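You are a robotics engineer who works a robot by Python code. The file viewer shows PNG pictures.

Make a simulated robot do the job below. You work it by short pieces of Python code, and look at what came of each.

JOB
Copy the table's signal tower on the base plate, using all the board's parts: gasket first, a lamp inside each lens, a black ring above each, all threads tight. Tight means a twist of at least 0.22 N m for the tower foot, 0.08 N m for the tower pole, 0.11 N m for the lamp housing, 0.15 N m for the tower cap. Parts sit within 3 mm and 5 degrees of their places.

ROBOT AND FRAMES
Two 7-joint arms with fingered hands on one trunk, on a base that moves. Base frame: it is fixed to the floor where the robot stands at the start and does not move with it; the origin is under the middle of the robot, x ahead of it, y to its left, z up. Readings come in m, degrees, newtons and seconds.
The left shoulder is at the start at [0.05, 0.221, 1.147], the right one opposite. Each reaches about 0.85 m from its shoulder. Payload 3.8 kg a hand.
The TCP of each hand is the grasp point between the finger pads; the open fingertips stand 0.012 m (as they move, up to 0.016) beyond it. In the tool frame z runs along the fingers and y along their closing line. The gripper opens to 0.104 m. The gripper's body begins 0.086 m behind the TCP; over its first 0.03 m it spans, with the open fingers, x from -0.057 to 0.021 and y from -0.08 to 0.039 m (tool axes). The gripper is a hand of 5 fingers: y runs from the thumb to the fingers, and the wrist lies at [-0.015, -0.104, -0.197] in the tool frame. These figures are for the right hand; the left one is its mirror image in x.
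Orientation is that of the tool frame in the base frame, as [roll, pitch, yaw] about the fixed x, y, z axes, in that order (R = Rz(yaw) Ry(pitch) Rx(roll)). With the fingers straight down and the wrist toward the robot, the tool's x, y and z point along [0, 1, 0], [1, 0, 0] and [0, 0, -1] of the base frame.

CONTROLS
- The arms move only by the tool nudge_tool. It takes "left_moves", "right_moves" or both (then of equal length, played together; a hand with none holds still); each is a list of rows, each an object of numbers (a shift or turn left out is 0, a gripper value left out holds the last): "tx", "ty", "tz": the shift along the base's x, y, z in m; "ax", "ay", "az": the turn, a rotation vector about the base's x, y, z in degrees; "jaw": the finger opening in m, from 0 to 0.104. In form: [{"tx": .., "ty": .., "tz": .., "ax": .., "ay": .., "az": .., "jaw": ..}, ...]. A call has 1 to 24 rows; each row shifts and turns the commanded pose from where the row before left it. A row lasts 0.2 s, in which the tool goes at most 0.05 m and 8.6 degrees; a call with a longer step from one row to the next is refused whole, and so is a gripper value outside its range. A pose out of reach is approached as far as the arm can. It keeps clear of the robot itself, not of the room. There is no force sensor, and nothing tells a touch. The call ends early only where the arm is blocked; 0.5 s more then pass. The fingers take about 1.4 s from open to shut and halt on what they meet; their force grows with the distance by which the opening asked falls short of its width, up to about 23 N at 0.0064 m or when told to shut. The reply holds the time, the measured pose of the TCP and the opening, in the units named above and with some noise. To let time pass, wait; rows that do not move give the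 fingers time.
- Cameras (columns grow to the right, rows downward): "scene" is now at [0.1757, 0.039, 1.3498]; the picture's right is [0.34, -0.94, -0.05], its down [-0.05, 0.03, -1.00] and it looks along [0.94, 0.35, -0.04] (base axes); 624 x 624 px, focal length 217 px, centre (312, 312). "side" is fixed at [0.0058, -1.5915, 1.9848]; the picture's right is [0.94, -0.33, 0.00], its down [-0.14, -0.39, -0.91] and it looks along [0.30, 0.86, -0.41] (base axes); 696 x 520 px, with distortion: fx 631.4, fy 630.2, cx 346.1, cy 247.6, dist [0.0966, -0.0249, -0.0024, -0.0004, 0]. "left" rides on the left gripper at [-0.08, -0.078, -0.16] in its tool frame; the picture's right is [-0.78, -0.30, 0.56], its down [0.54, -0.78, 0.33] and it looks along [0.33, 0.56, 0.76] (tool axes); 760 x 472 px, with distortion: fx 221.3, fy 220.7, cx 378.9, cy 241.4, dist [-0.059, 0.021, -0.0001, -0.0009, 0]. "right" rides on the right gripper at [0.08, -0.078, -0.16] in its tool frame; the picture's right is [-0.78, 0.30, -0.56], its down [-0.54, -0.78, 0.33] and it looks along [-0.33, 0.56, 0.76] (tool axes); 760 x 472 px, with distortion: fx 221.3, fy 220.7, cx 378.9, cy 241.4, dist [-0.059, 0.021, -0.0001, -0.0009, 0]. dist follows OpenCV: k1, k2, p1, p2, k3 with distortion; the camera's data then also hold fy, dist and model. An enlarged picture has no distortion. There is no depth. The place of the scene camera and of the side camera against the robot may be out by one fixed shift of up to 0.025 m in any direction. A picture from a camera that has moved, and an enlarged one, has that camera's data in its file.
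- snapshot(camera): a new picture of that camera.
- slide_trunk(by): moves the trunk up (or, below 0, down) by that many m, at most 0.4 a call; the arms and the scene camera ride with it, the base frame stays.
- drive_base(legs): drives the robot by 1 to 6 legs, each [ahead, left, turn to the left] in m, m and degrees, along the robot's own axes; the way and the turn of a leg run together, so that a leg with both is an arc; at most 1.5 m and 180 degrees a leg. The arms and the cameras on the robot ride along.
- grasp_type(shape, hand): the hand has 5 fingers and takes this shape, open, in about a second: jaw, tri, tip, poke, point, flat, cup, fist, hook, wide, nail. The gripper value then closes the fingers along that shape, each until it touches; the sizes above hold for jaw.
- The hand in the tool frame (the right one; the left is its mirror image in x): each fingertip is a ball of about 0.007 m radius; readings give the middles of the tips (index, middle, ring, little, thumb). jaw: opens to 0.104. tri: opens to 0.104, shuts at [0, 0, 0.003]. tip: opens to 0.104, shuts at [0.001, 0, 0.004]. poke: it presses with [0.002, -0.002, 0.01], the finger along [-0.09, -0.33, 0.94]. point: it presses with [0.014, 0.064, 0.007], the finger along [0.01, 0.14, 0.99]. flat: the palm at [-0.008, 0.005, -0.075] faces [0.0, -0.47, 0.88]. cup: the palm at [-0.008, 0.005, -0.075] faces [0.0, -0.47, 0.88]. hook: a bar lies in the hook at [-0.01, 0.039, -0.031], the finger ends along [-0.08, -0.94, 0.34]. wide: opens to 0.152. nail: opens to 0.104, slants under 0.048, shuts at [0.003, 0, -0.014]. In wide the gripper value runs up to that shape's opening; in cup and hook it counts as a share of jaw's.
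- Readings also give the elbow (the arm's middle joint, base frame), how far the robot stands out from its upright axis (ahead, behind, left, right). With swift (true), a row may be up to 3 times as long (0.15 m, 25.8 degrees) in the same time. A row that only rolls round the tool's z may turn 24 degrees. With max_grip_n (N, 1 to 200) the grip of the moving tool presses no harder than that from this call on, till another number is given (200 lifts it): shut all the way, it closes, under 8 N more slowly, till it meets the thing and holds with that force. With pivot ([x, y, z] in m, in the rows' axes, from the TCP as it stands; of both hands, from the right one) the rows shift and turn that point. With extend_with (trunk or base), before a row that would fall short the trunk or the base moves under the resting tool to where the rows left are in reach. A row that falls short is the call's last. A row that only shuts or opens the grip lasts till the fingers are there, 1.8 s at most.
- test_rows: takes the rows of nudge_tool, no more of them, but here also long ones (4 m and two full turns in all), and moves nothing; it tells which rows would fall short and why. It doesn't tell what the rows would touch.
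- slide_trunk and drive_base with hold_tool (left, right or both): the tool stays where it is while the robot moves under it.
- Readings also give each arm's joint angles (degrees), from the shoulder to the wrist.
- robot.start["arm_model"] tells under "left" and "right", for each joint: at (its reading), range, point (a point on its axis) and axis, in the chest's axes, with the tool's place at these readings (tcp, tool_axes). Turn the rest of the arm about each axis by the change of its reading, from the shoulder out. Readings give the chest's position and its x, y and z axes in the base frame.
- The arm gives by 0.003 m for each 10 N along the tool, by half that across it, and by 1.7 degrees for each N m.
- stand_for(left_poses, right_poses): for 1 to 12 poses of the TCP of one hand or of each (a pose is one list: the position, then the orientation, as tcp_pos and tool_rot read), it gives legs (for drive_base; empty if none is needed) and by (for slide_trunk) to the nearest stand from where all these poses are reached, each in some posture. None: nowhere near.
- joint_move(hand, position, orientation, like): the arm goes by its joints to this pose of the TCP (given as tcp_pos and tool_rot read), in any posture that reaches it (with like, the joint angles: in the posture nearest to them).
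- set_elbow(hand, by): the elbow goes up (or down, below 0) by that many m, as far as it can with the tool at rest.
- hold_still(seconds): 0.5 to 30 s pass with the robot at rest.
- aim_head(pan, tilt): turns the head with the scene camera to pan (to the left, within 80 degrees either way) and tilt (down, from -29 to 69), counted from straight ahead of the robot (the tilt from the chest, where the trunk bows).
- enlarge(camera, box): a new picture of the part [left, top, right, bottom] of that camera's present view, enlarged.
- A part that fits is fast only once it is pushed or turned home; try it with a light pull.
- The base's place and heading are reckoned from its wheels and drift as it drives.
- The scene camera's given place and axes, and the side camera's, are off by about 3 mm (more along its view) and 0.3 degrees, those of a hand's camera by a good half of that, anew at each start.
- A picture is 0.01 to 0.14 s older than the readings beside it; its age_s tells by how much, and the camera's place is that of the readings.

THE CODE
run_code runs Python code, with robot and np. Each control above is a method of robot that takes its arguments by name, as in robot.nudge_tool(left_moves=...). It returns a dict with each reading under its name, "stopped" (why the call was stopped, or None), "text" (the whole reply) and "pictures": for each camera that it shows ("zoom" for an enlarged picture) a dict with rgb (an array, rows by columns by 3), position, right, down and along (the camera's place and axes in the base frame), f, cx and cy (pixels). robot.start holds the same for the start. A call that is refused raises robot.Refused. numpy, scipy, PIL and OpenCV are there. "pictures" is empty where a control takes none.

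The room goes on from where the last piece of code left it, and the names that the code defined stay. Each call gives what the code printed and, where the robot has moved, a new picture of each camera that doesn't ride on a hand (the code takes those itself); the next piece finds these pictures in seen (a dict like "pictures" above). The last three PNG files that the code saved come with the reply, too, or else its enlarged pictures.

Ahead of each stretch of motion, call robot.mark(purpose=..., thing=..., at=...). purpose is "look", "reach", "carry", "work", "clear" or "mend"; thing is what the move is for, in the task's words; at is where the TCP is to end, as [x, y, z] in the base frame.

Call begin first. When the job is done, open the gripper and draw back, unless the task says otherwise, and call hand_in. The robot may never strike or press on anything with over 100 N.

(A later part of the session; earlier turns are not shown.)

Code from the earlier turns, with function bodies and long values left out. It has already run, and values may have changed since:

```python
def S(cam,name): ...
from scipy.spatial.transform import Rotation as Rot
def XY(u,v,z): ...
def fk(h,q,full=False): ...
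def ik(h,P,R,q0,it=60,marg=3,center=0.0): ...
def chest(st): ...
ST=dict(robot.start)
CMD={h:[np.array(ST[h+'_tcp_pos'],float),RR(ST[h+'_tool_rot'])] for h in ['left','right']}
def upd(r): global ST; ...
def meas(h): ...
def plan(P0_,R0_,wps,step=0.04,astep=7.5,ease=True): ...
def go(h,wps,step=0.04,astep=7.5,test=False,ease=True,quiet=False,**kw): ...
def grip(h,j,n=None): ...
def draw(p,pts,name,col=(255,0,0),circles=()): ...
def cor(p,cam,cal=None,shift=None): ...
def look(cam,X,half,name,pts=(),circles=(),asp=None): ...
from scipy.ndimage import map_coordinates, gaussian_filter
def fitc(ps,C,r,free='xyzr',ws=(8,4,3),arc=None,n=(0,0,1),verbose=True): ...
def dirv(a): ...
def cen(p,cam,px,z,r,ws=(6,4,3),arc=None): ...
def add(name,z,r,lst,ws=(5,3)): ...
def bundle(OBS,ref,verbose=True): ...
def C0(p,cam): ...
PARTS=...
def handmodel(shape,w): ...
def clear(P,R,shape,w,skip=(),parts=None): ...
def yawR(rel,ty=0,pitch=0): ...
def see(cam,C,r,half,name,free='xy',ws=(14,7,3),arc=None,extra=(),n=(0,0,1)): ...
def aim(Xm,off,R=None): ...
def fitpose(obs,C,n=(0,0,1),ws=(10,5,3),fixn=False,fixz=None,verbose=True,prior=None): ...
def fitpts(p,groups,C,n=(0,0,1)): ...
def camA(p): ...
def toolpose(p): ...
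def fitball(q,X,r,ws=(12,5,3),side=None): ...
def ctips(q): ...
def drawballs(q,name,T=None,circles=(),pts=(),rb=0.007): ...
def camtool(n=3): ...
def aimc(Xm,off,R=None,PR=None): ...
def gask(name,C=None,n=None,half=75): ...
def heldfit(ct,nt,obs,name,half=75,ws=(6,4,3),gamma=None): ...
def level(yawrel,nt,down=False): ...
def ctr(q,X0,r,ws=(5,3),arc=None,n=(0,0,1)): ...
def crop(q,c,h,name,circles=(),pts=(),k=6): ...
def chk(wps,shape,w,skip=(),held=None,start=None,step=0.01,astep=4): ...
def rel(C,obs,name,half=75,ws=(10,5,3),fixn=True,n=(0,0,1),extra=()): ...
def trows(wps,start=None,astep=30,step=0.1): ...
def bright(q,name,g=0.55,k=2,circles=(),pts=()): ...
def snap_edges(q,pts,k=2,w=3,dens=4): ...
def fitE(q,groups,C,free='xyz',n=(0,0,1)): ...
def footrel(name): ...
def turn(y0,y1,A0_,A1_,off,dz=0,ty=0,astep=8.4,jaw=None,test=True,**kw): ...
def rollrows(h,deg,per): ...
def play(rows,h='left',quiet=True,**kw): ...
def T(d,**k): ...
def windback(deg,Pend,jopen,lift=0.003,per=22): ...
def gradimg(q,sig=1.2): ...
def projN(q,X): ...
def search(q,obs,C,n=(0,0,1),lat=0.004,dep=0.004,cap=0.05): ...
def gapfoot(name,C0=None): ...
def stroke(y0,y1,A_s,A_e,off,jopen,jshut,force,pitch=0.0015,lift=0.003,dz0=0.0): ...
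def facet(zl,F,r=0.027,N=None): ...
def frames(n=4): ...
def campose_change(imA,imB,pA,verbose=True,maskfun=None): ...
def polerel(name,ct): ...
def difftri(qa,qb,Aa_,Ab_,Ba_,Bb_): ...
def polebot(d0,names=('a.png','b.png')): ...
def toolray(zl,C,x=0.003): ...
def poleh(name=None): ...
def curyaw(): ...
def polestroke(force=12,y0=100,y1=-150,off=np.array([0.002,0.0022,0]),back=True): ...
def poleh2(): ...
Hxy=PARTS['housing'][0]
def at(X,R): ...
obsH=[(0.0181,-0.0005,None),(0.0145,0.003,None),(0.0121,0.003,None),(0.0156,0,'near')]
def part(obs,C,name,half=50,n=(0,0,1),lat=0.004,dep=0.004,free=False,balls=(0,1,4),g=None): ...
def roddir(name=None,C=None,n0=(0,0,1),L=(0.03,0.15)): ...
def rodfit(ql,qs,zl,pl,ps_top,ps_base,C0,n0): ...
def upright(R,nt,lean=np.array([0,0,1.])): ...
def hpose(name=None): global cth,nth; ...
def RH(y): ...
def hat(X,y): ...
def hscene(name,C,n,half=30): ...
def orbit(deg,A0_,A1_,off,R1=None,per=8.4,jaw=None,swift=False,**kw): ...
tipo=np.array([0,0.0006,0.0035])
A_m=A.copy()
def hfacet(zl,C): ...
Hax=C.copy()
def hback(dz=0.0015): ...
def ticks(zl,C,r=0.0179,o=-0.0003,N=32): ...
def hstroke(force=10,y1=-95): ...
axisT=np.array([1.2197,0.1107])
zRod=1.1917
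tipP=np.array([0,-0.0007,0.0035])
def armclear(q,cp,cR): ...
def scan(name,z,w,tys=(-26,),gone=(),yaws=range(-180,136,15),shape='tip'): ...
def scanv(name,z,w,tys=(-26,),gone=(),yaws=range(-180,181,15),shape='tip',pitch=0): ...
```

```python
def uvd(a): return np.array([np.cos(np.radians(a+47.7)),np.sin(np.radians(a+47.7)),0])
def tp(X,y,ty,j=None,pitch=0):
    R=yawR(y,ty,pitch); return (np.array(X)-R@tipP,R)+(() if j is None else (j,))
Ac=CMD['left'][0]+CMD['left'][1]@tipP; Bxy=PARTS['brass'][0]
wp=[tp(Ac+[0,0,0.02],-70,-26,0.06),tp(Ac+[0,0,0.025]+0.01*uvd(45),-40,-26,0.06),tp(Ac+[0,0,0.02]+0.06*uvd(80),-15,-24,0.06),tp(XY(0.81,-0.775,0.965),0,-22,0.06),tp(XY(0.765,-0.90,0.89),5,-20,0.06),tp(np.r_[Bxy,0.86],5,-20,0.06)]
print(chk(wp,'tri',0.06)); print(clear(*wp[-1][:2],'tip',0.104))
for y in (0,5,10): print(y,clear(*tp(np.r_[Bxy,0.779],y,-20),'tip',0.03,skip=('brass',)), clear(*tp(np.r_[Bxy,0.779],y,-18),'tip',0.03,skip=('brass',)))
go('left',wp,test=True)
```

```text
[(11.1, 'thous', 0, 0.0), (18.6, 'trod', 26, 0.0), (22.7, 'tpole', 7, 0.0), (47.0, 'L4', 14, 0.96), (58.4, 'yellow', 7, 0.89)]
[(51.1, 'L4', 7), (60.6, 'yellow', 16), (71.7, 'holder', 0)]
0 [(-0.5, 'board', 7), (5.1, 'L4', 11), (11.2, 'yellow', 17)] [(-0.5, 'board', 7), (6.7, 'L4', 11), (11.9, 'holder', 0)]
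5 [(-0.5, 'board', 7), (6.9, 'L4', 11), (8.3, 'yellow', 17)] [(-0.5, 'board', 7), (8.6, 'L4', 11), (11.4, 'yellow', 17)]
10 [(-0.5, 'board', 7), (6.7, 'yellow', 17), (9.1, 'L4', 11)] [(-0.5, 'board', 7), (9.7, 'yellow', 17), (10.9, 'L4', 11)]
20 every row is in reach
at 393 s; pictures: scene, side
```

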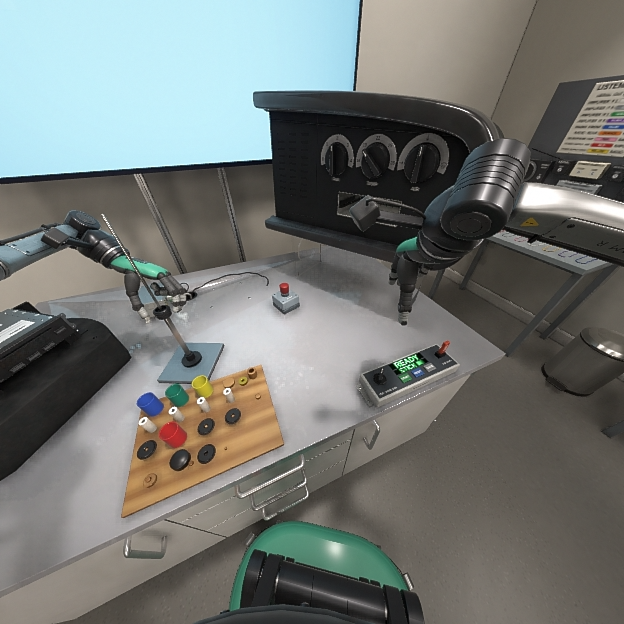

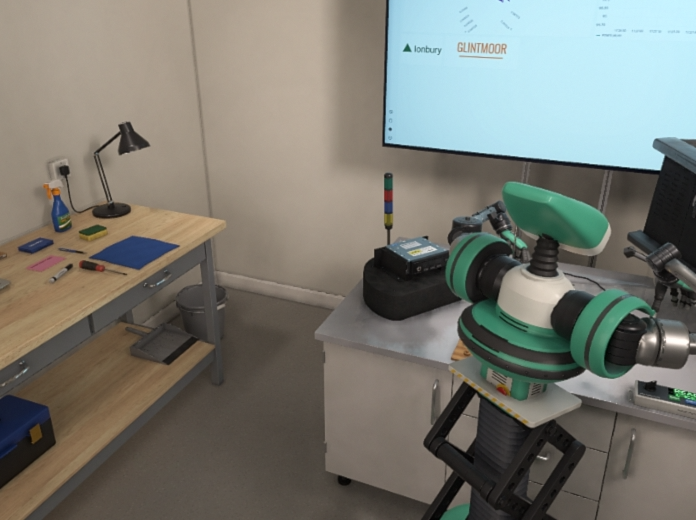

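```python
def chk2(wps,shape,w,skip=(),held=None,step=0.04,astep=7.5,start=None):
    P0_,R0_=start or CMD['left']; rows,poses=plan(P0_,R0_,wps,step,astep,True); poses=[(P0_,R0_)]*2+poses+[poses[-1]]*2
    from scipy.spatial.transform import Slerp
    t=np.arange(len(poses)); tt=np.arange(0,len(poses)-1,0.2); Ps=np.stack([np.interp(tt,t,[p[0][k] for p in poses]) for k in range(3)],1); Rs=Slerp(t,Rot.from_matrix([p[1] for p in poses]))(tt).as_matrix()
    best={}
    for Pq in (Ps,gaussian_filter(Ps,(3.5,0),mode='nearest')):
        for i,(P,R) in enumerate(zip(Pq,Rs)):
            for d,k,j in clear(P,R,shape,w,skip=skip):
                if k=='board' and j in (0,7): continue
                if k not in best or d<best[k][0]: best[k]=(d,k,j,round(i/len(tt),2))
            for (off,rad) in (held or ()):
                X=P+R@np.array(off)
                for k,(c,r_,z0,z1) in PARTS.items():
                    if k in skip: continue
                    dr=max(np.linalg.norm(X[:2]-c)-r_-rad,0); dz=max(X[2]-z1,z0-X[2]-0.05,0); d=round(float(np.hypot(dr,dz))*1000,1); kk='held-'+k
                    if kk not in best or d<best[kk][0]: best[kk]=(d,kk,-1,round(i/len(tt),2))
    return sorted(best.values())[:5]
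print(chk2(wp,'tri',0.06,step=0.03))
robot.mark(purpose='reach',thing='brass disc',at=[float(Bxy[0]),float(Bxy[1]),0.782])
go('left',wp,step=0.03)
upd(robot.grasp_type(shape='tip',hand='left'))
Bc=np.r_[Bxy,0.780]; obsBr=[(0.0115,0,None),(0.0044,0,None),(0.0115,-0.008,'near')]
zl=cor(look('left',Bc,40,None),'left'); bright(zl,'a.png',g=0.8,k=1,circles=[(Bc,0.0115)]); S('left','b.png'); zs=look('scene',Bc+[0,0,0.04],45,'c.png')
```

```text
[(11.1, 'thous', 0, 0.0), (18.4, 'trod', 26, 0.0), (22.5, 'tpole', 7, 0.0), (46.9, 'L4', 14, 0.91), (58.4, 'yellow', 7, 0.85)]
left t 398.7 P [ 1.2266 -0.0732  0.8591] dP(mm) [ 0.8 -0.1 -4.2] dR [-0.03  0.27 -0.37] gap 0.0593 q [73.0, 80.7, -100.1, 130.0, 20.9, -59.3, 118.8] el [0.8477, 0.063, 1.1751]
at 401 s; pictures: scene, side, a.png, b.png, c.png
```

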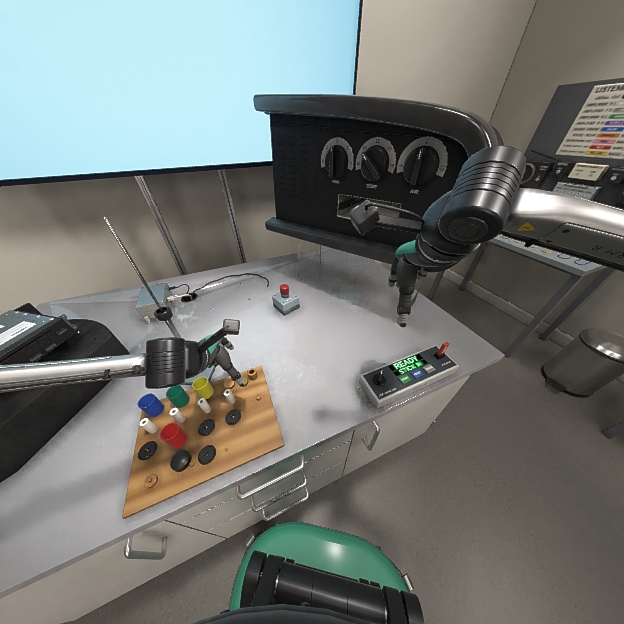

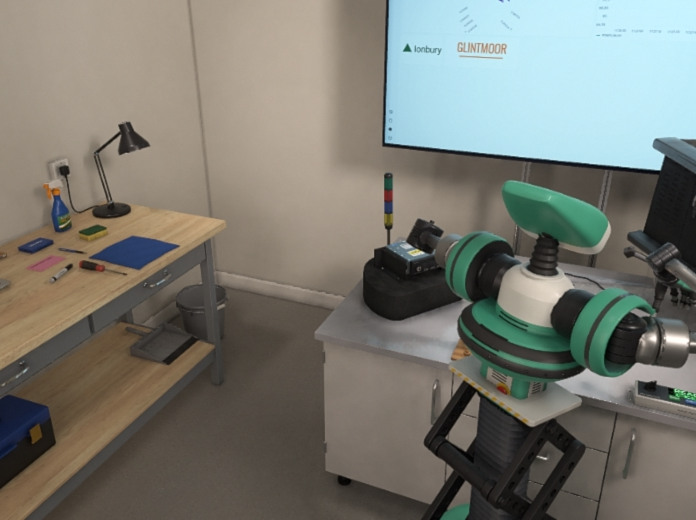

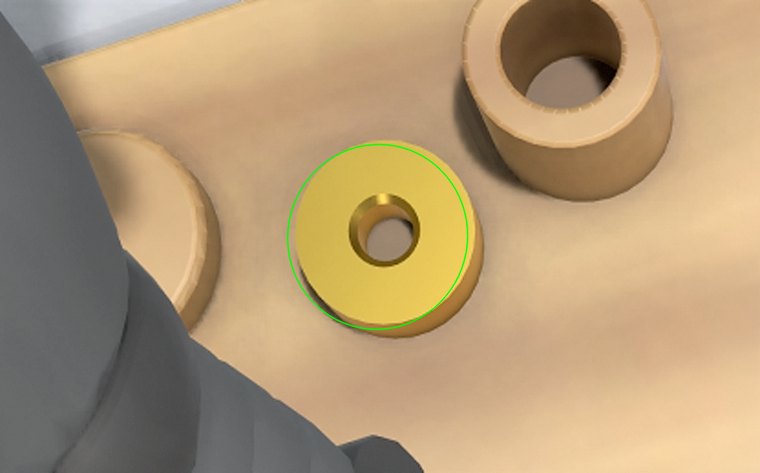

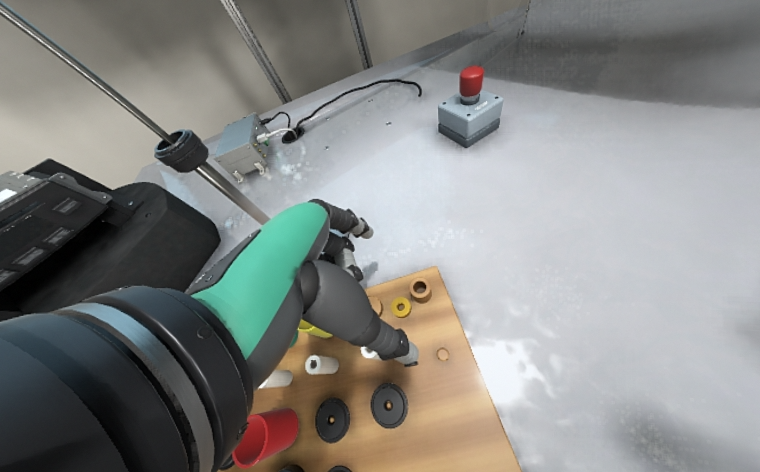

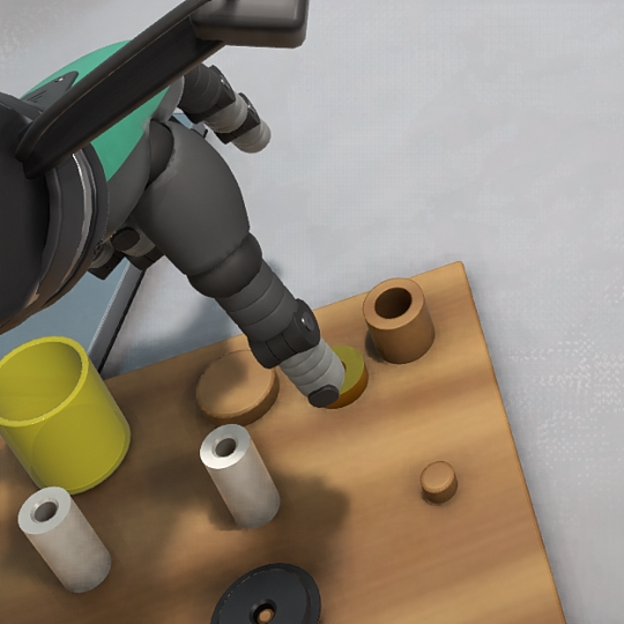

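```python
def resync():
    CMD['left'][0]=0.5*(meas('left')[0]+camtool(1)[0])
resync()
B1,n_,ct_,zl=part(obsBr,Bc,None,half=40,lat=0.004,dep=0.003)
for r,o in ((0.0115,0),(0.0044,0)): fitc(zl,B1+[0,0,o],r,free='xyr',ws=(3,2))
Rb=yawR(6,-20); Pg=aimc(np.r_[B1[:2],0.780],tipP,Rb)
go('left',[(Pg+[0,0,0.065],Rb,0.034),(Pg+[0,0,0.04],Rb,0.034),(Pg+[0,0,0.017],Rb,0.034)],step=0.011)
B2,n_,ct_,zl=part(obsBr,B1,'a.png',half=60,lat=0.004,dep=0.003,balls=(0,4)); zs=look('scene',Bc+[0,0,0.03],40,'c.png'); S('left','b.png');
```

```text
part [ 1.2272 -0.0752  0.7805] score 0.99 in tool [ 0.0272 -0.0021  0.0753] tips-part(mm) [[37.7, 46.9, 78.3], [-19.2, 12.5, 116.2], [-34.7, -45.2, 78.5]]
fit [ 1.2273 -0.0751  0.7805  0.0114] uv [ 0.7704 -0.9583] inl 72 / 72
fit [ 1.2273 -0.0751  0.7805  0.0046] uv [ 0.7704 -0.9583] inl 72 / 72
left t 406.2 P [ 1.2243 -0.0737  0.8015] dP(mm) [-1.5  0.2  1.7] dR [-0.15  0.11 -0.67] gap 0.0353 q [70.6, 75.2, -106.6, 123.6, 11.5, -56.8, 127.8] el [0.8732, 0.0588, 1.148]
part [ 1.2265 -0.0749  0.7807] score 0.9 in tool [0.0067 0.0001 0.0198] tips-part(mm) [[15.9, 16.4, 17.3], [-14.1, -19.9, 18.6]]
at 406 s; pictures: scene, side, a.png, c.png, b.png
```

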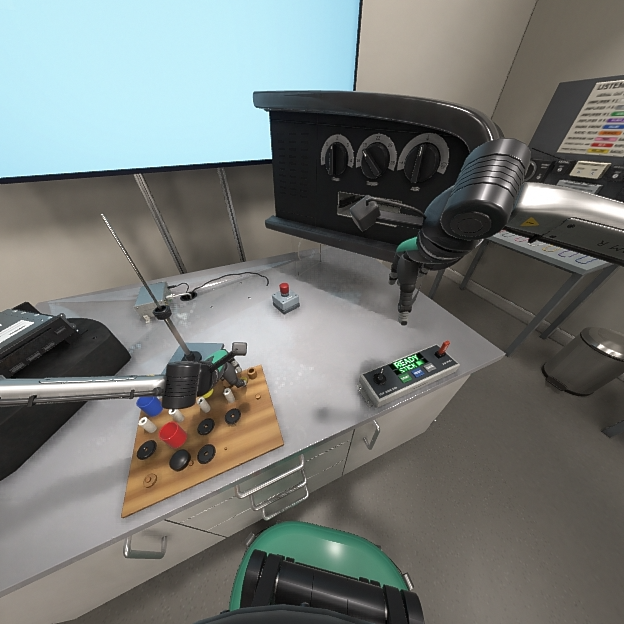

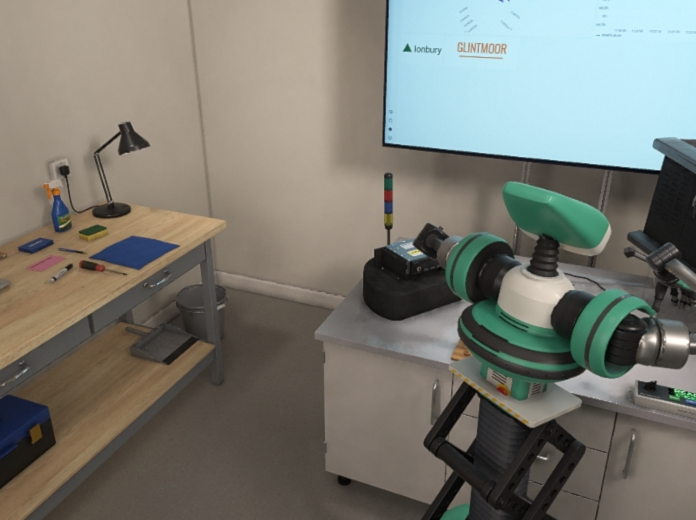

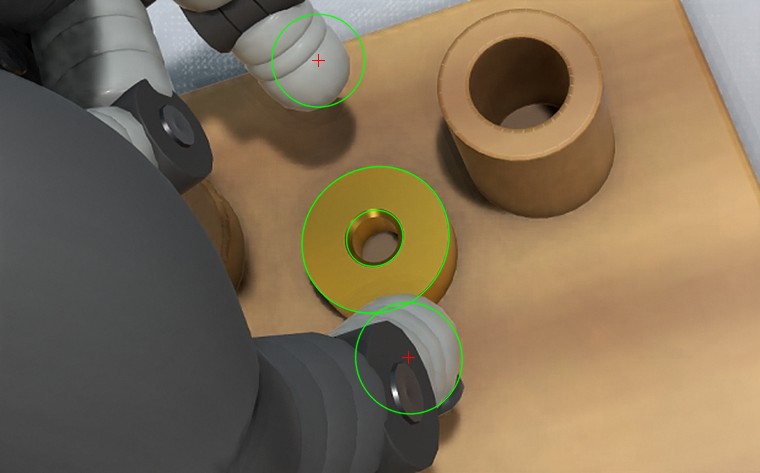

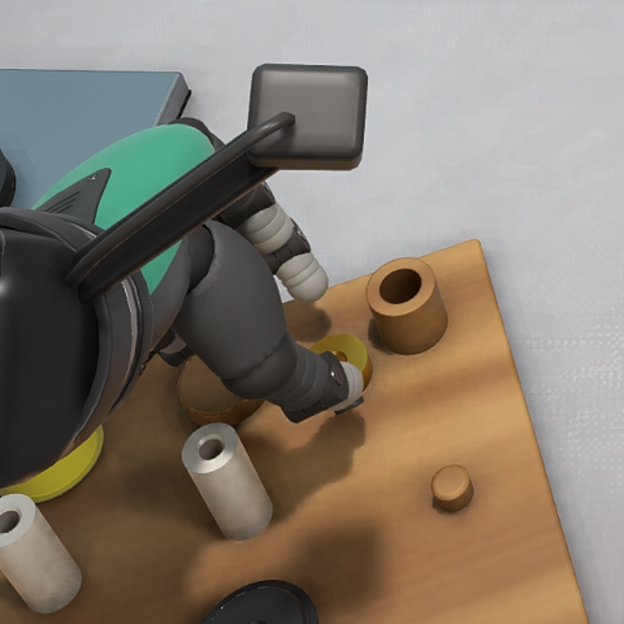

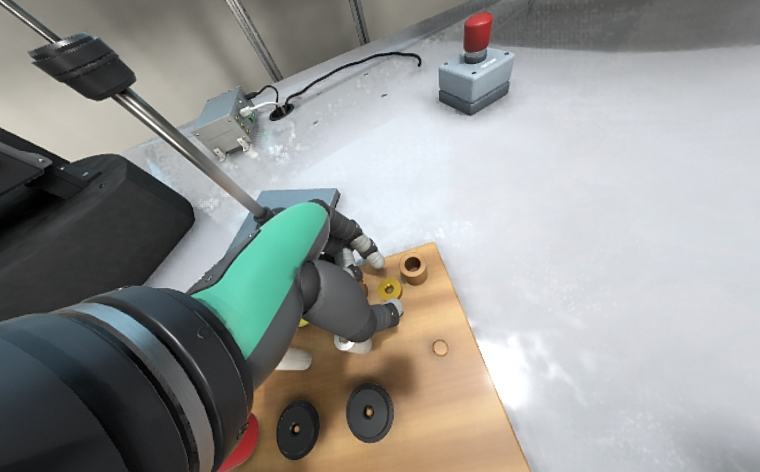

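```python
Pc=CMD['left'][0]+[-0.0007,0.0013,0]
go('left',[(Pc+[0,0,-0.008],Rb,0.031),(Pc+[0,0,-0.0195],Rb,0.031)],step=0.006,ease=False)
B3,n_,ct_,zl=part(obsBr,B2,'a.png',half=45,lat=0.003,dep=0.003,balls=(0,4)); zs=look('scene',Bc+[0,0,0.015],25,'c.png'); print(ST['left_fingertips'])
```

```text
left t 407.5 P [ 1.2235 -0.0722  0.7835] dP(mm) [-1.6  0.4  3.2] dR [-0.15  0.11 -0.67] gap 0.0302 q [68.3, 73.6, -106.9, 120.9, 8.9, -55.4, 130.0] el [0.8779, 0.0593, 1.1415]
part [ 1.2277 -0.074   0.7807] score 0.96 in tool [-0.002  -0.0008  0.0033] tips-part(mm) [[12.5, 20.0, -1.0], [-14.5, -17.2, -0.5]]
[[0.0003, 0.0227, 0.0034], [0.0089, -0.0031, -0.0468], [0.0253, -0.0079, -0.0562], [0.0354, -0.0082, -0.0617], [-0.0007, -0.0233, 0.0034]]
at 408 s; pictures: scene, side, a.png, c.png
```

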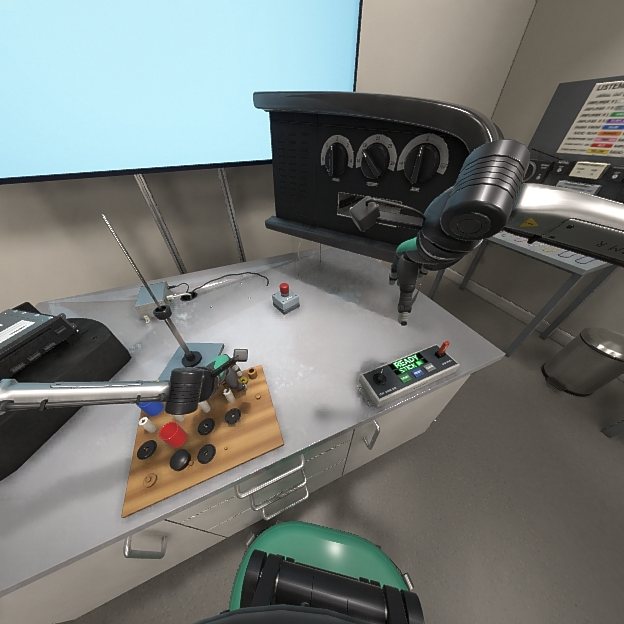

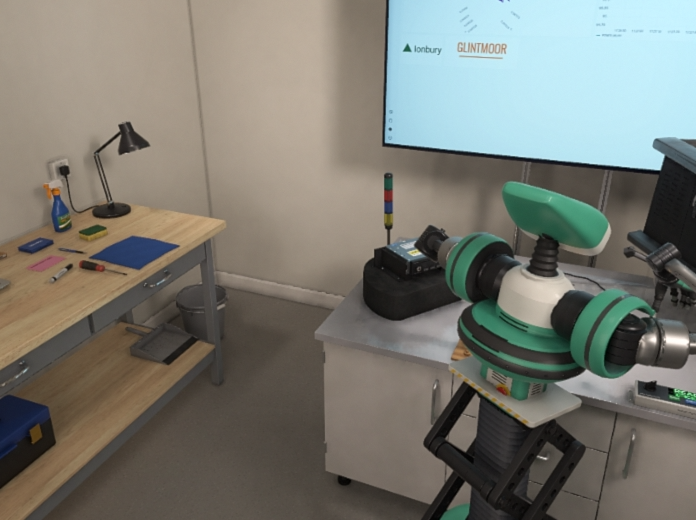

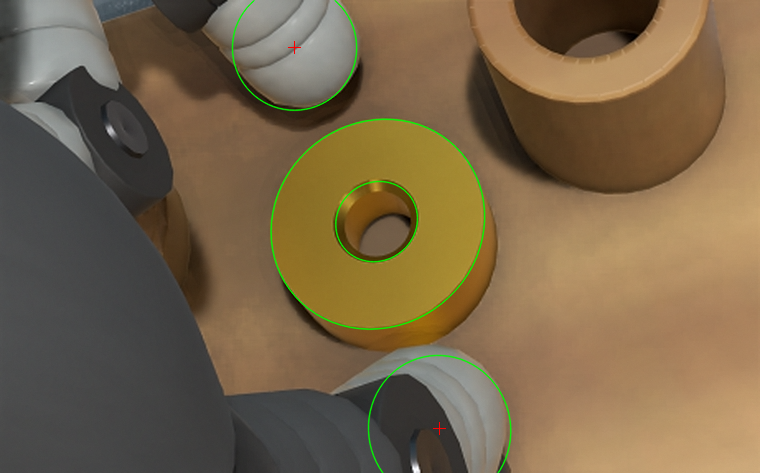

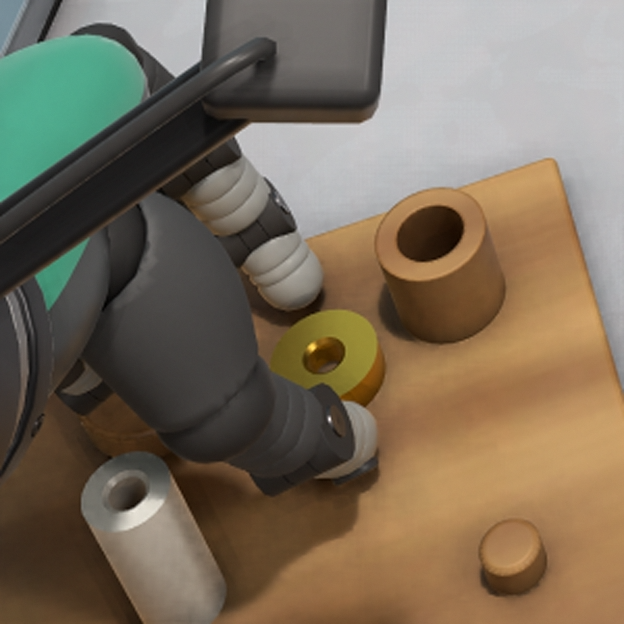

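```python
go('left',[(CMD['left'][0]+[0.001,-0.0013,0],Rb,0.027)],quiet=True,max_grip_n=7)
grip('left',0.012,7)
B4,n_,ct_,zl=part(obsBr,B3,'a.png',half=45,lat=0.004,dep=0.003,balls=(0,4),free=True); zs=look('scene',Bc+[0,0,0.015],25,'c.png')
```

```text
left t 409.0 P [ 1.2243 -0.0736  0.7824] dP(mm) [-1.8  0.3  2.1] dR [-0.08  0.06 -0.73] gap 0.017 q [68.2, 73.2, -106.8, 120.9, 8.8, -55.8, 130.2] el [0.8804, 0.0608, 1.1441]
tips [[-0.0002, 0.0143, 0.0043], [0.0085, -0.0032, -0.0483], [0.0246, -0.0071, -0.0557], [0.0362, -0.0077, -0.0626], [0.0, -0.0179, 0.0029]]
pose [ 1.2278 -0.0739  0.7803] tilt(deg) x,y [-0.3  0.6] inl 99 / 152
part [ 1.2278 -0.0739  0.7803] score 0.83 in tool [-0.0011 -0.0005  0.0032] tips-part(mm) [[8.5, 12.1, -1.4], [-11.4, -13.2, -0.2]]
at 409 s; pictures: scene, side, a.png, c.png
```

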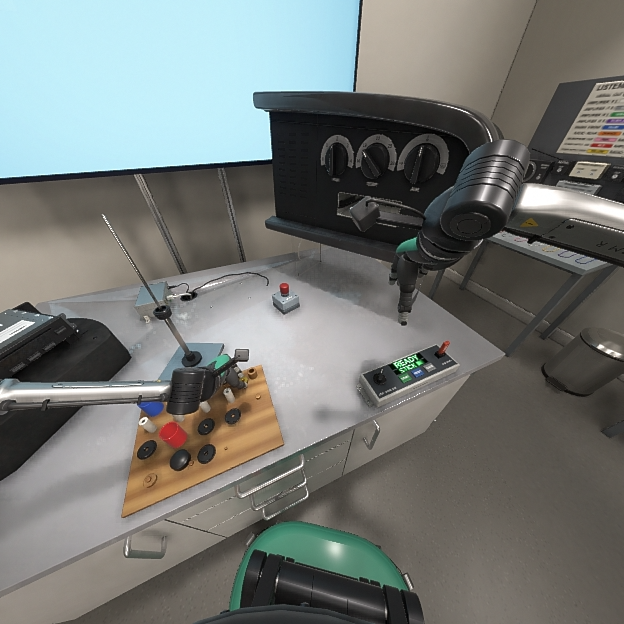

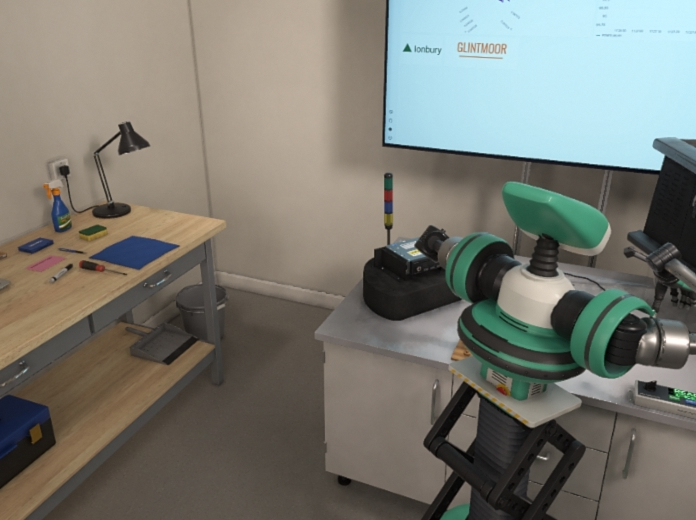

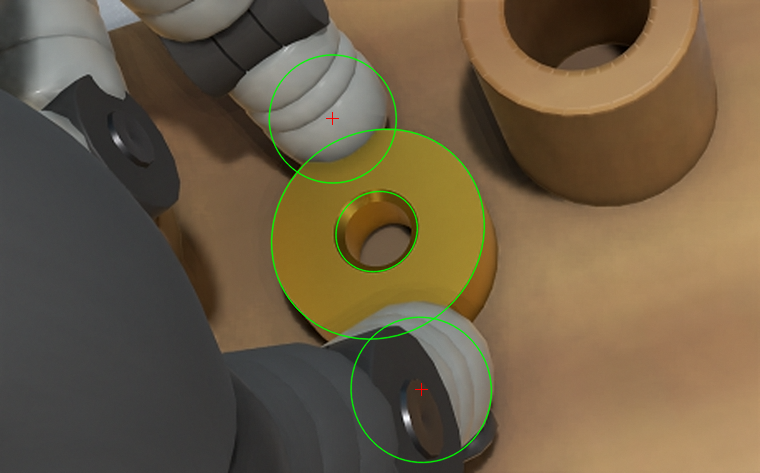

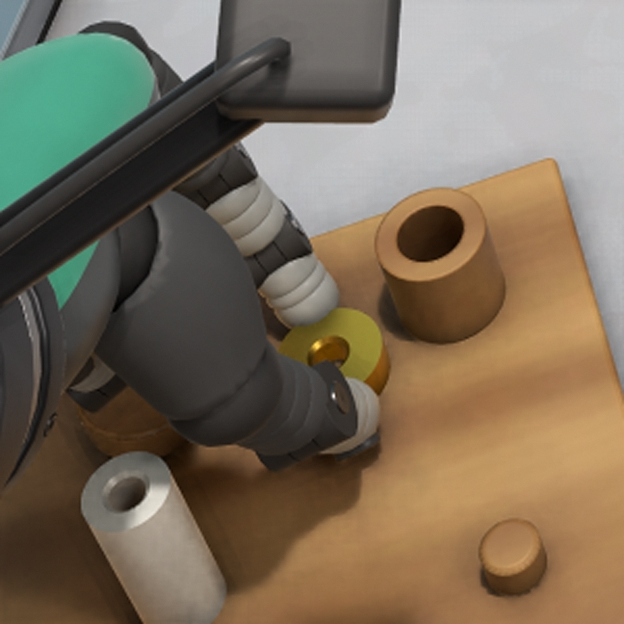

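```python
PARTS.pop('brass'); robot.mark(purpose='carry',thing='brass disc',at=[1.2197,0.1107,0.99])
go('left',[(CMD['left'][0]+[0,0,0.016],Rb)],step=0.006,ease=False)
HELD={}
def held(obs,name='a.png',half=45,lat=0.004,dep=0.003):
    P_,R_=camtool(1); C,n,ct,zl=part(obs,P_+R_@HELD['ct'],name,half=half,n=R_@HELD['nt'],lat=lat,dep=dep,free=True,balls=(0,4))
    P_,R_=toolpose(zl); HELD['ct']=ct; HELD['nt']=R_.T@n; print('axis in tool',np.degrees(np.arctan2(-HELD['nt'][0],-HELD['nt'][2])).round(1),np.degrees(HELD['nt'][1]).round(1)); return C,n,zl
HELD['ct']=ct_; HELD['nt']=Rb.T@[0,0,1.]
obsBr=[(0.0114,0,None),(0.0046,0,None),(0.0114,-0.008,'near')]
C,n,zl=held(obsBr); zs=look('scene',Bc+[0,0,0.025],25,'c.png')
```

```text
left t 410.2 P [ 1.2251 -0.0735  0.7961] dP(mm) [-1.   0.4 -0.2] dR [-0.09  0.19 -0.67] gap 0.0112 q [69.2, 74.7, -105.9, 122.9, 10.8, -56.5, 128.2] el [0.8704, 0.0628, 1.1501]
pose [ 1.2271 -0.0815  0.7982] tilt(deg) x,y [1.  2.6] inl 46 / 72
part [ 1.2271 -0.0815  0.7982] score 0.38 in tool [-0.0055 -0.0055  0.0004] tips-part(mm) [[7.1, 16.2, -4.9], [-8.5, -3.9, -4.1]]
axis in tool 19.3 2.5
at 410 s; pictures: scene, side, a.png, c.png
```

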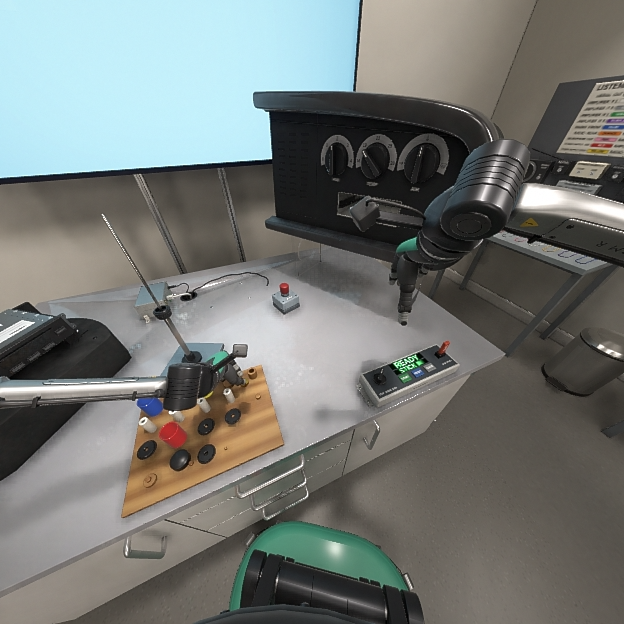

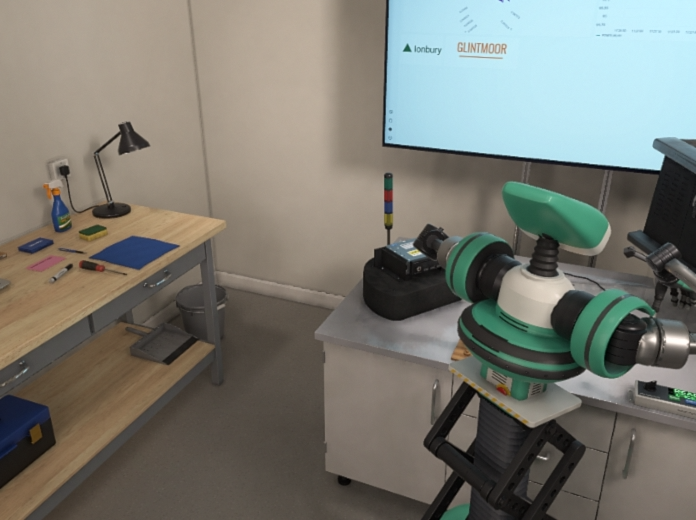

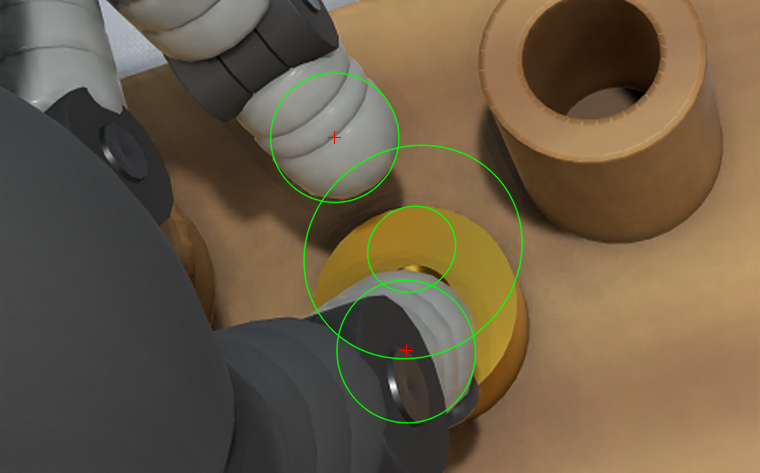

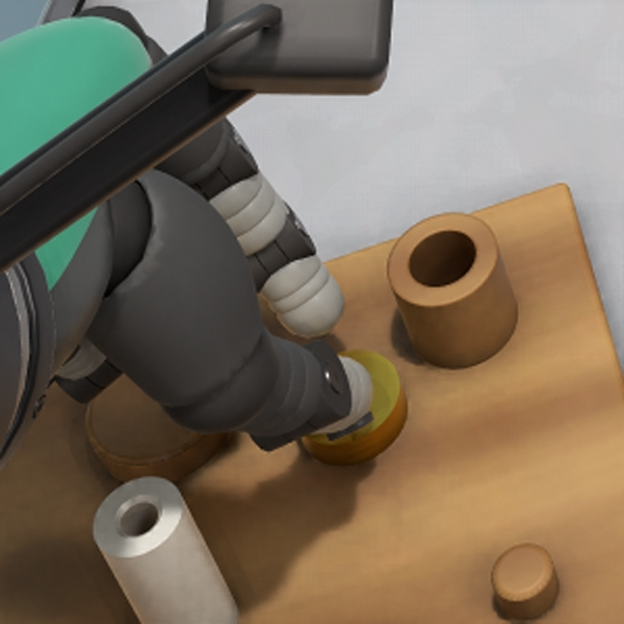

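```python
robot.mark(purpose='mend',thing='brass disc',at=[1.224,-0.078,0.78])
P_,R_=camtool(1); print(clear(P_,R_,'tip',0.104),clear(P_,R_,'tip',0.07))
upd(robot.grasp_type(shape='nail',hand='left')); print(ST['left_fingertips'])
B5,n_,ct_,zl=part(obsBr,np.array([1.224,-0.078,0.7805]),'a.png',half=45,lat=0.006,dep=0.003,balls=(0,4))
qs=cor(look('scene',B5,14,None),'scene'); Bs_,s=search(qs,[(0.0114,0,None),(0.0046,0,None)],B5,lat=0.005,dep=0); 
for h in (0.006,0.007,0.0075,0.008,0.009): print(h,search(qs,[(0.0114,-h,'near')],Bs_,lat=0.00001,dep=0)[0]-Bs_)
draw(qs,[],'b.png',circles=[(Bs_,0.0114),(Bs_-[0,0,0.008],0.0114)])
grip('left',0.033); zl=look('left',B5+[0,0,0.015],60,'c.png')
```

```text
[(13.4, 'hpeg', 7), (14.0, 'board', 0), (15.2, 'yellow', 16)] [(13.9, 'board', 0), (14.8, 'L4', 9), (15.2, 'yellow', 16)]
[[0.0004, 0.0545, 0.0035], [0.0097, -0.004, -0.0474], [0.0252, -0.0069, -0.055], [0.0361, -0.0087, -0.0621], [-0.0003, -0.0574, 0.0016]]
part [ 1.2247 -0.0792  0.7818] score 0.98 in tool [ 0.0031 -0.0051  0.0146] tips-part(mm) [[34.9, 48.4, 11.2], [-32.5, -40.9, 13.5]]
0.006 [ 0.0004 -0.0002  0.0001]
0.007 [-0.0002 -0.0004 -0.0003]
0.0075 [-0.     -0.0002 -0.0001]
0.008 [ 0.0001 -0.      0.    ]
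0.009 [0.0002 0.0004 0.0003]
left t 416.1 P [ 1.225  -0.0735  0.796 ] dP(mm) [-1.1  0.4 -0.3] dR [-0.09  0.19 -0.67] gap 0.0333 q [69.2, 74.7, -105.9, 122.9, 10.8, -56.5, 128.2] el [0.8704, 0.0628, 1.1501]
tips [[-0.0013, 0.0237, -0.0151], [0.0077, -0.0041, -0.0476], [0.0252, -0.0069, -0.055], [0.0361, -0.0087, -0.0621], [-0.003, -0.0245, -0.0152]]
at 416 s; pictures: scene, side, a.png, b.png, c.png
```

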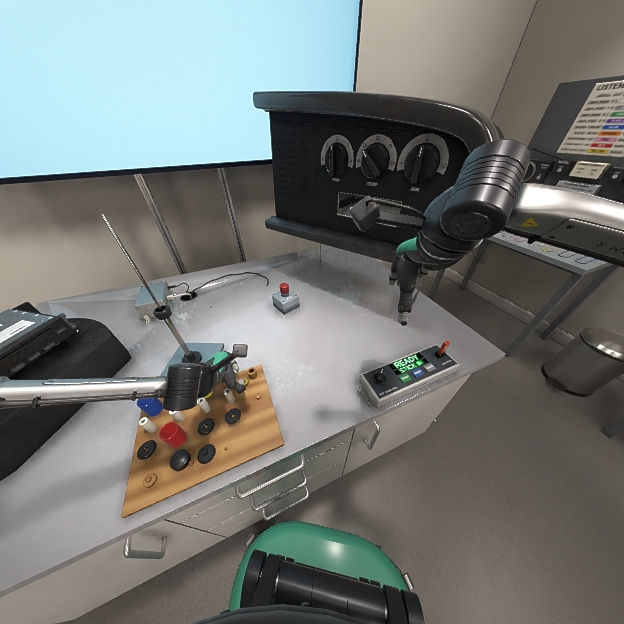

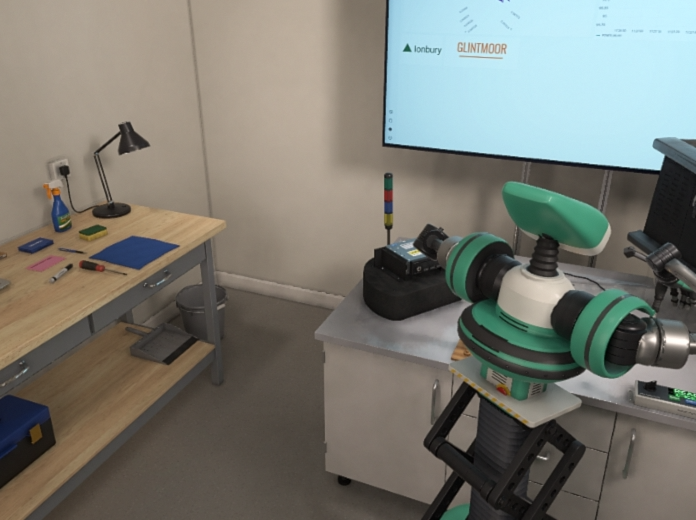

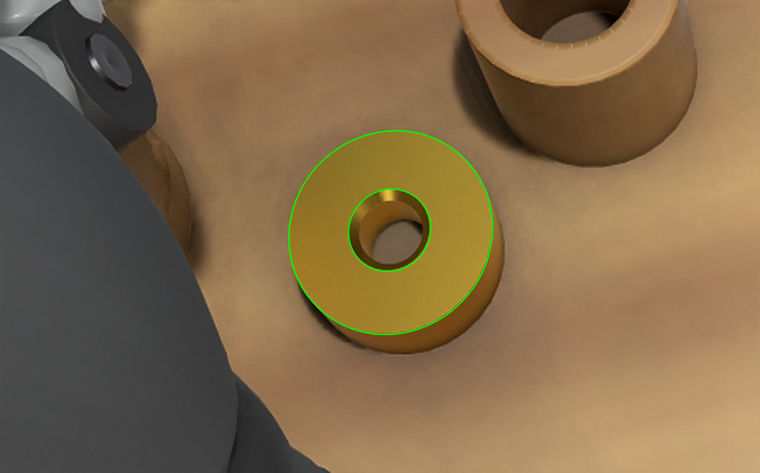

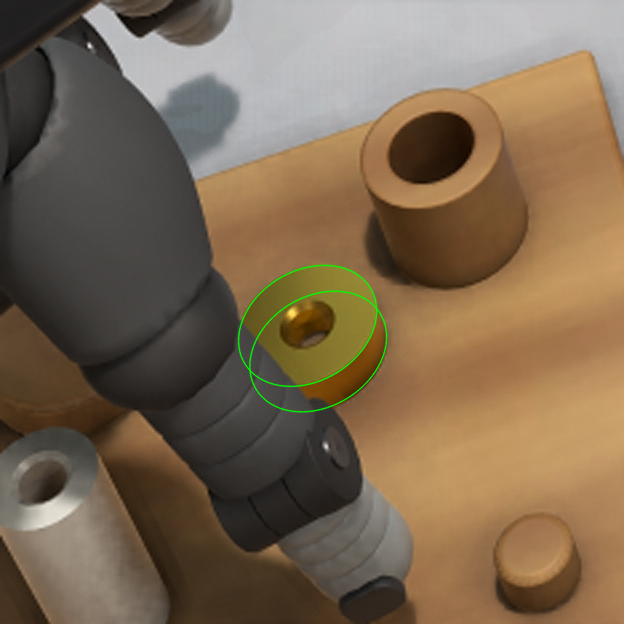

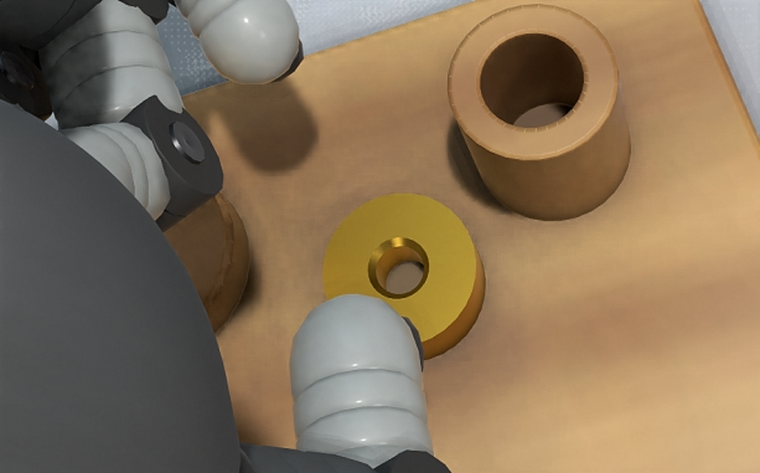

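```python
offN=np.array([-0.002,-0.0004,-0.0151]); Rn=yawR(6)
Pg=aimc(np.r_[B5[:2],B5[2]-0.008+0.0045],offN,Rn); print(Pg)
go('left',[(Pg+[0,0,0.025],Rn),(Pg+[0,0,0.009],Rn)],step=0.01,astep=6)
B6,n_,ct_,zl=part(obsBr,B5,'a.png',half=60,lat=0.004,dep=0.003,balls=(0,4)); zs=look('scene',B5+[0,0,0.015],25,'c.png')
```

```text
[ 1.2233 -0.0778  0.7629]
left t 417.8 P [ 1.2204 -0.0785  0.7726] dP(mm) [-2.9 -0.7  0.7] dR [-0.02  0.14 -0.6 ] gap 0.0331 q [72.1, 61.1, -106.9, 116.1, 23.9, -75.6, 115.5] el [0.9352, 0.0465, 1.1303]
part [ 1.2249 -0.0783  0.7813] score 0.99 in tool [-0.0027  0.0009 -0.0087] tips-part(mm) [[12.5, 19.1, 6.3], [-15.1, -20.5, 6.5]]
at 418 s; pictures: scene, side, a.png, c.png
```

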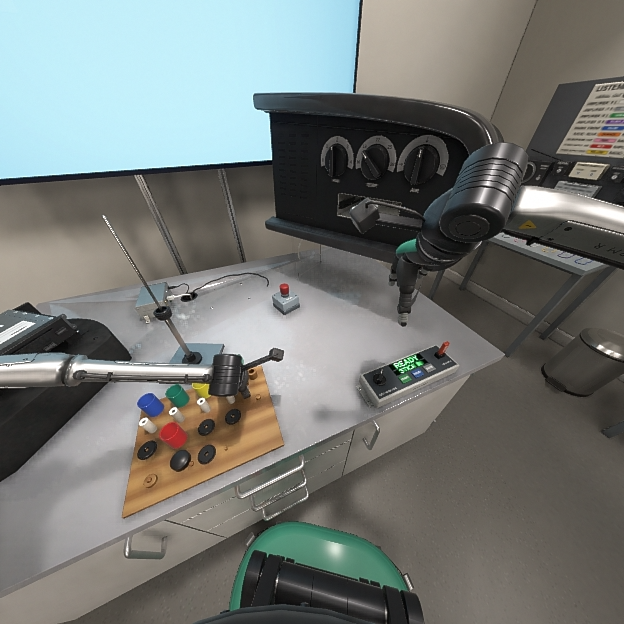

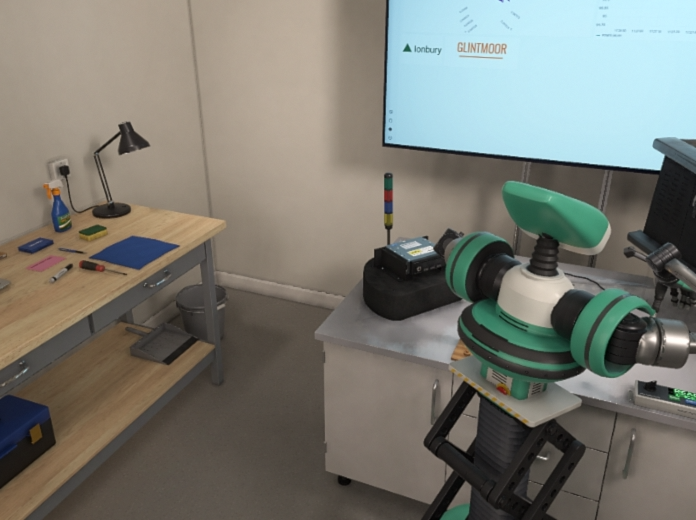

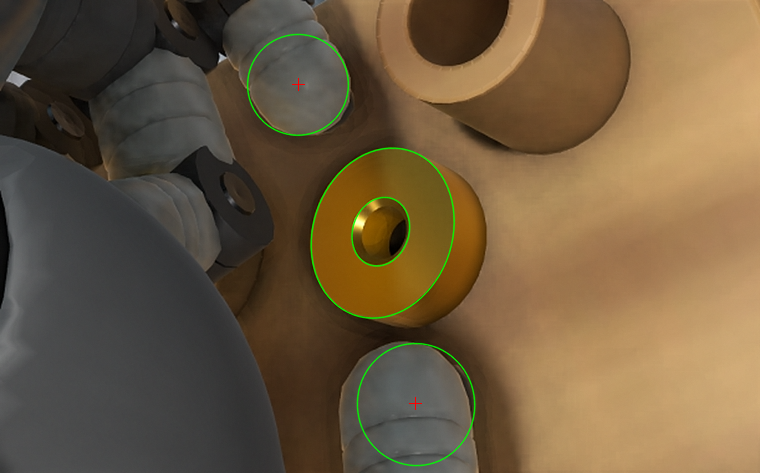

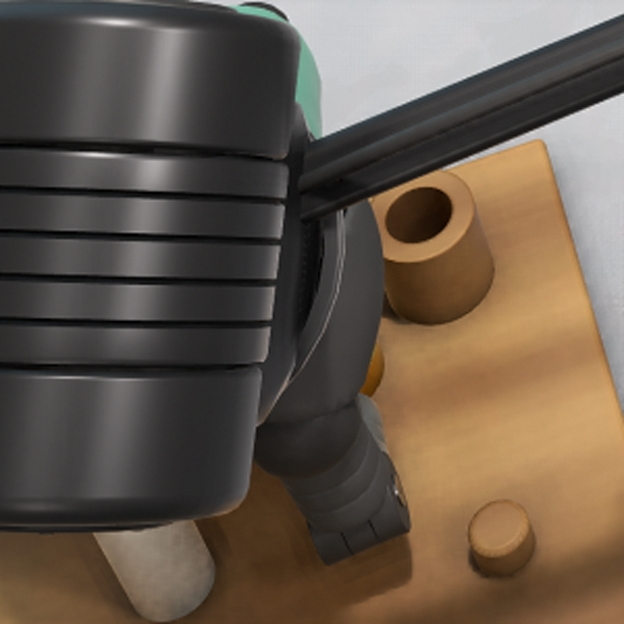

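```python
Pc=CMD['left'][0]+[0.0016,0.0002,0]
go('left',[(Pc+[0,0,-0.004],Rn),(Pc+[0,0,-0.0098],Rn)],step=0.005,ease=False)
grip('left',0.0,5)
B7,n_,ct_,zl=part(obsBr,B6,'a.png',half=45,lat=0.004,dep=0.003,balls=(0,4),free=True)
go('left',[(CMD['left'][0]+[0,0,0.024],Rn)],step=0.008,ease=False)
HELD['ct']=ct_; HELD['nt']=Rn.T@n_
C,n,zl=held(obsBr,'b.png'); print(ST['left_fingertips'])
```

```text
left t 418.8 P [ 1.2238 -0.0777  0.7649] dP(mm) [-1.1 -0.1  2.8] dR [-0.08  0.06 -0.6 ] gap 0.0331 q [71.1, 60.1, -107.0, 114.3, 23.3, -74.6, 115.9] el [0.9425, 0.0445, 1.1283]
left t 420.3 P [ 1.2237 -0.0779  0.7648] dP(mm) [-1.2 -0.3  2.7] dR [-0.08  0.06 -0.6 ] gap 0.0167 q [71.1, 60.1, -107.0, 114.3, 23.3, -74.6, 115.9] el [0.9425, 0.0445, 1.1283]
tips [[-0.0025, 0.0154, -0.0141], [0.0079, -0.0044, -0.0529], [0.0247, -0.0069, -0.0617], [0.0359, -0.0082, -0.0653], [-0.0029, -0.017, -0.015]]
pose [ 1.225  -0.0805  0.7808] tilt(deg) x,y [0.2 0.6] inl 136 / 149
part [ 1.225  -0.0805  0.7808] score 0.84 in tool [-0.0022 -0.0014 -0.0174] tips-part(mm) [[10.3, 13.2, -3.3], [-8.8, -12.9, -2.3]]
left t 421.5 P [ 1.2237 -0.0771  0.7867] dP(mm) [-1.2  0.5  0.6] dR [-0.08  0.06 -0.6 ] gap 0.0164 q [72.8, 62.2, -105.4, 117.6, 25.3, -76.6, 113.8] el [0.9323, 0.0449, 1.1361]
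pose [ 1.2255 -0.0799  0.8046] tilt(deg) x,y [0.3 1. ] inl 131 / 146
part [ 1.2255 -0.0799  0.8046] score 0.83 in tool [-0.0024 -0.0015 -0.018 ] tips-part(mm) [[10.3, 13.4, -3.9], [-9.9, -12.0, -3.1]]
axis in tool -0.2 0.8
[[-0.0025, 0.0154, -0.0141], [0.0077, -0.0029, -0.0567], [0.0247, -0.0054, -0.0644], [0.0373, -0.0066, -0.0689], [-0.0017, -0.0171, -0.0148]]
at 422 s; pictures: scene, side, a.png, b.png
```

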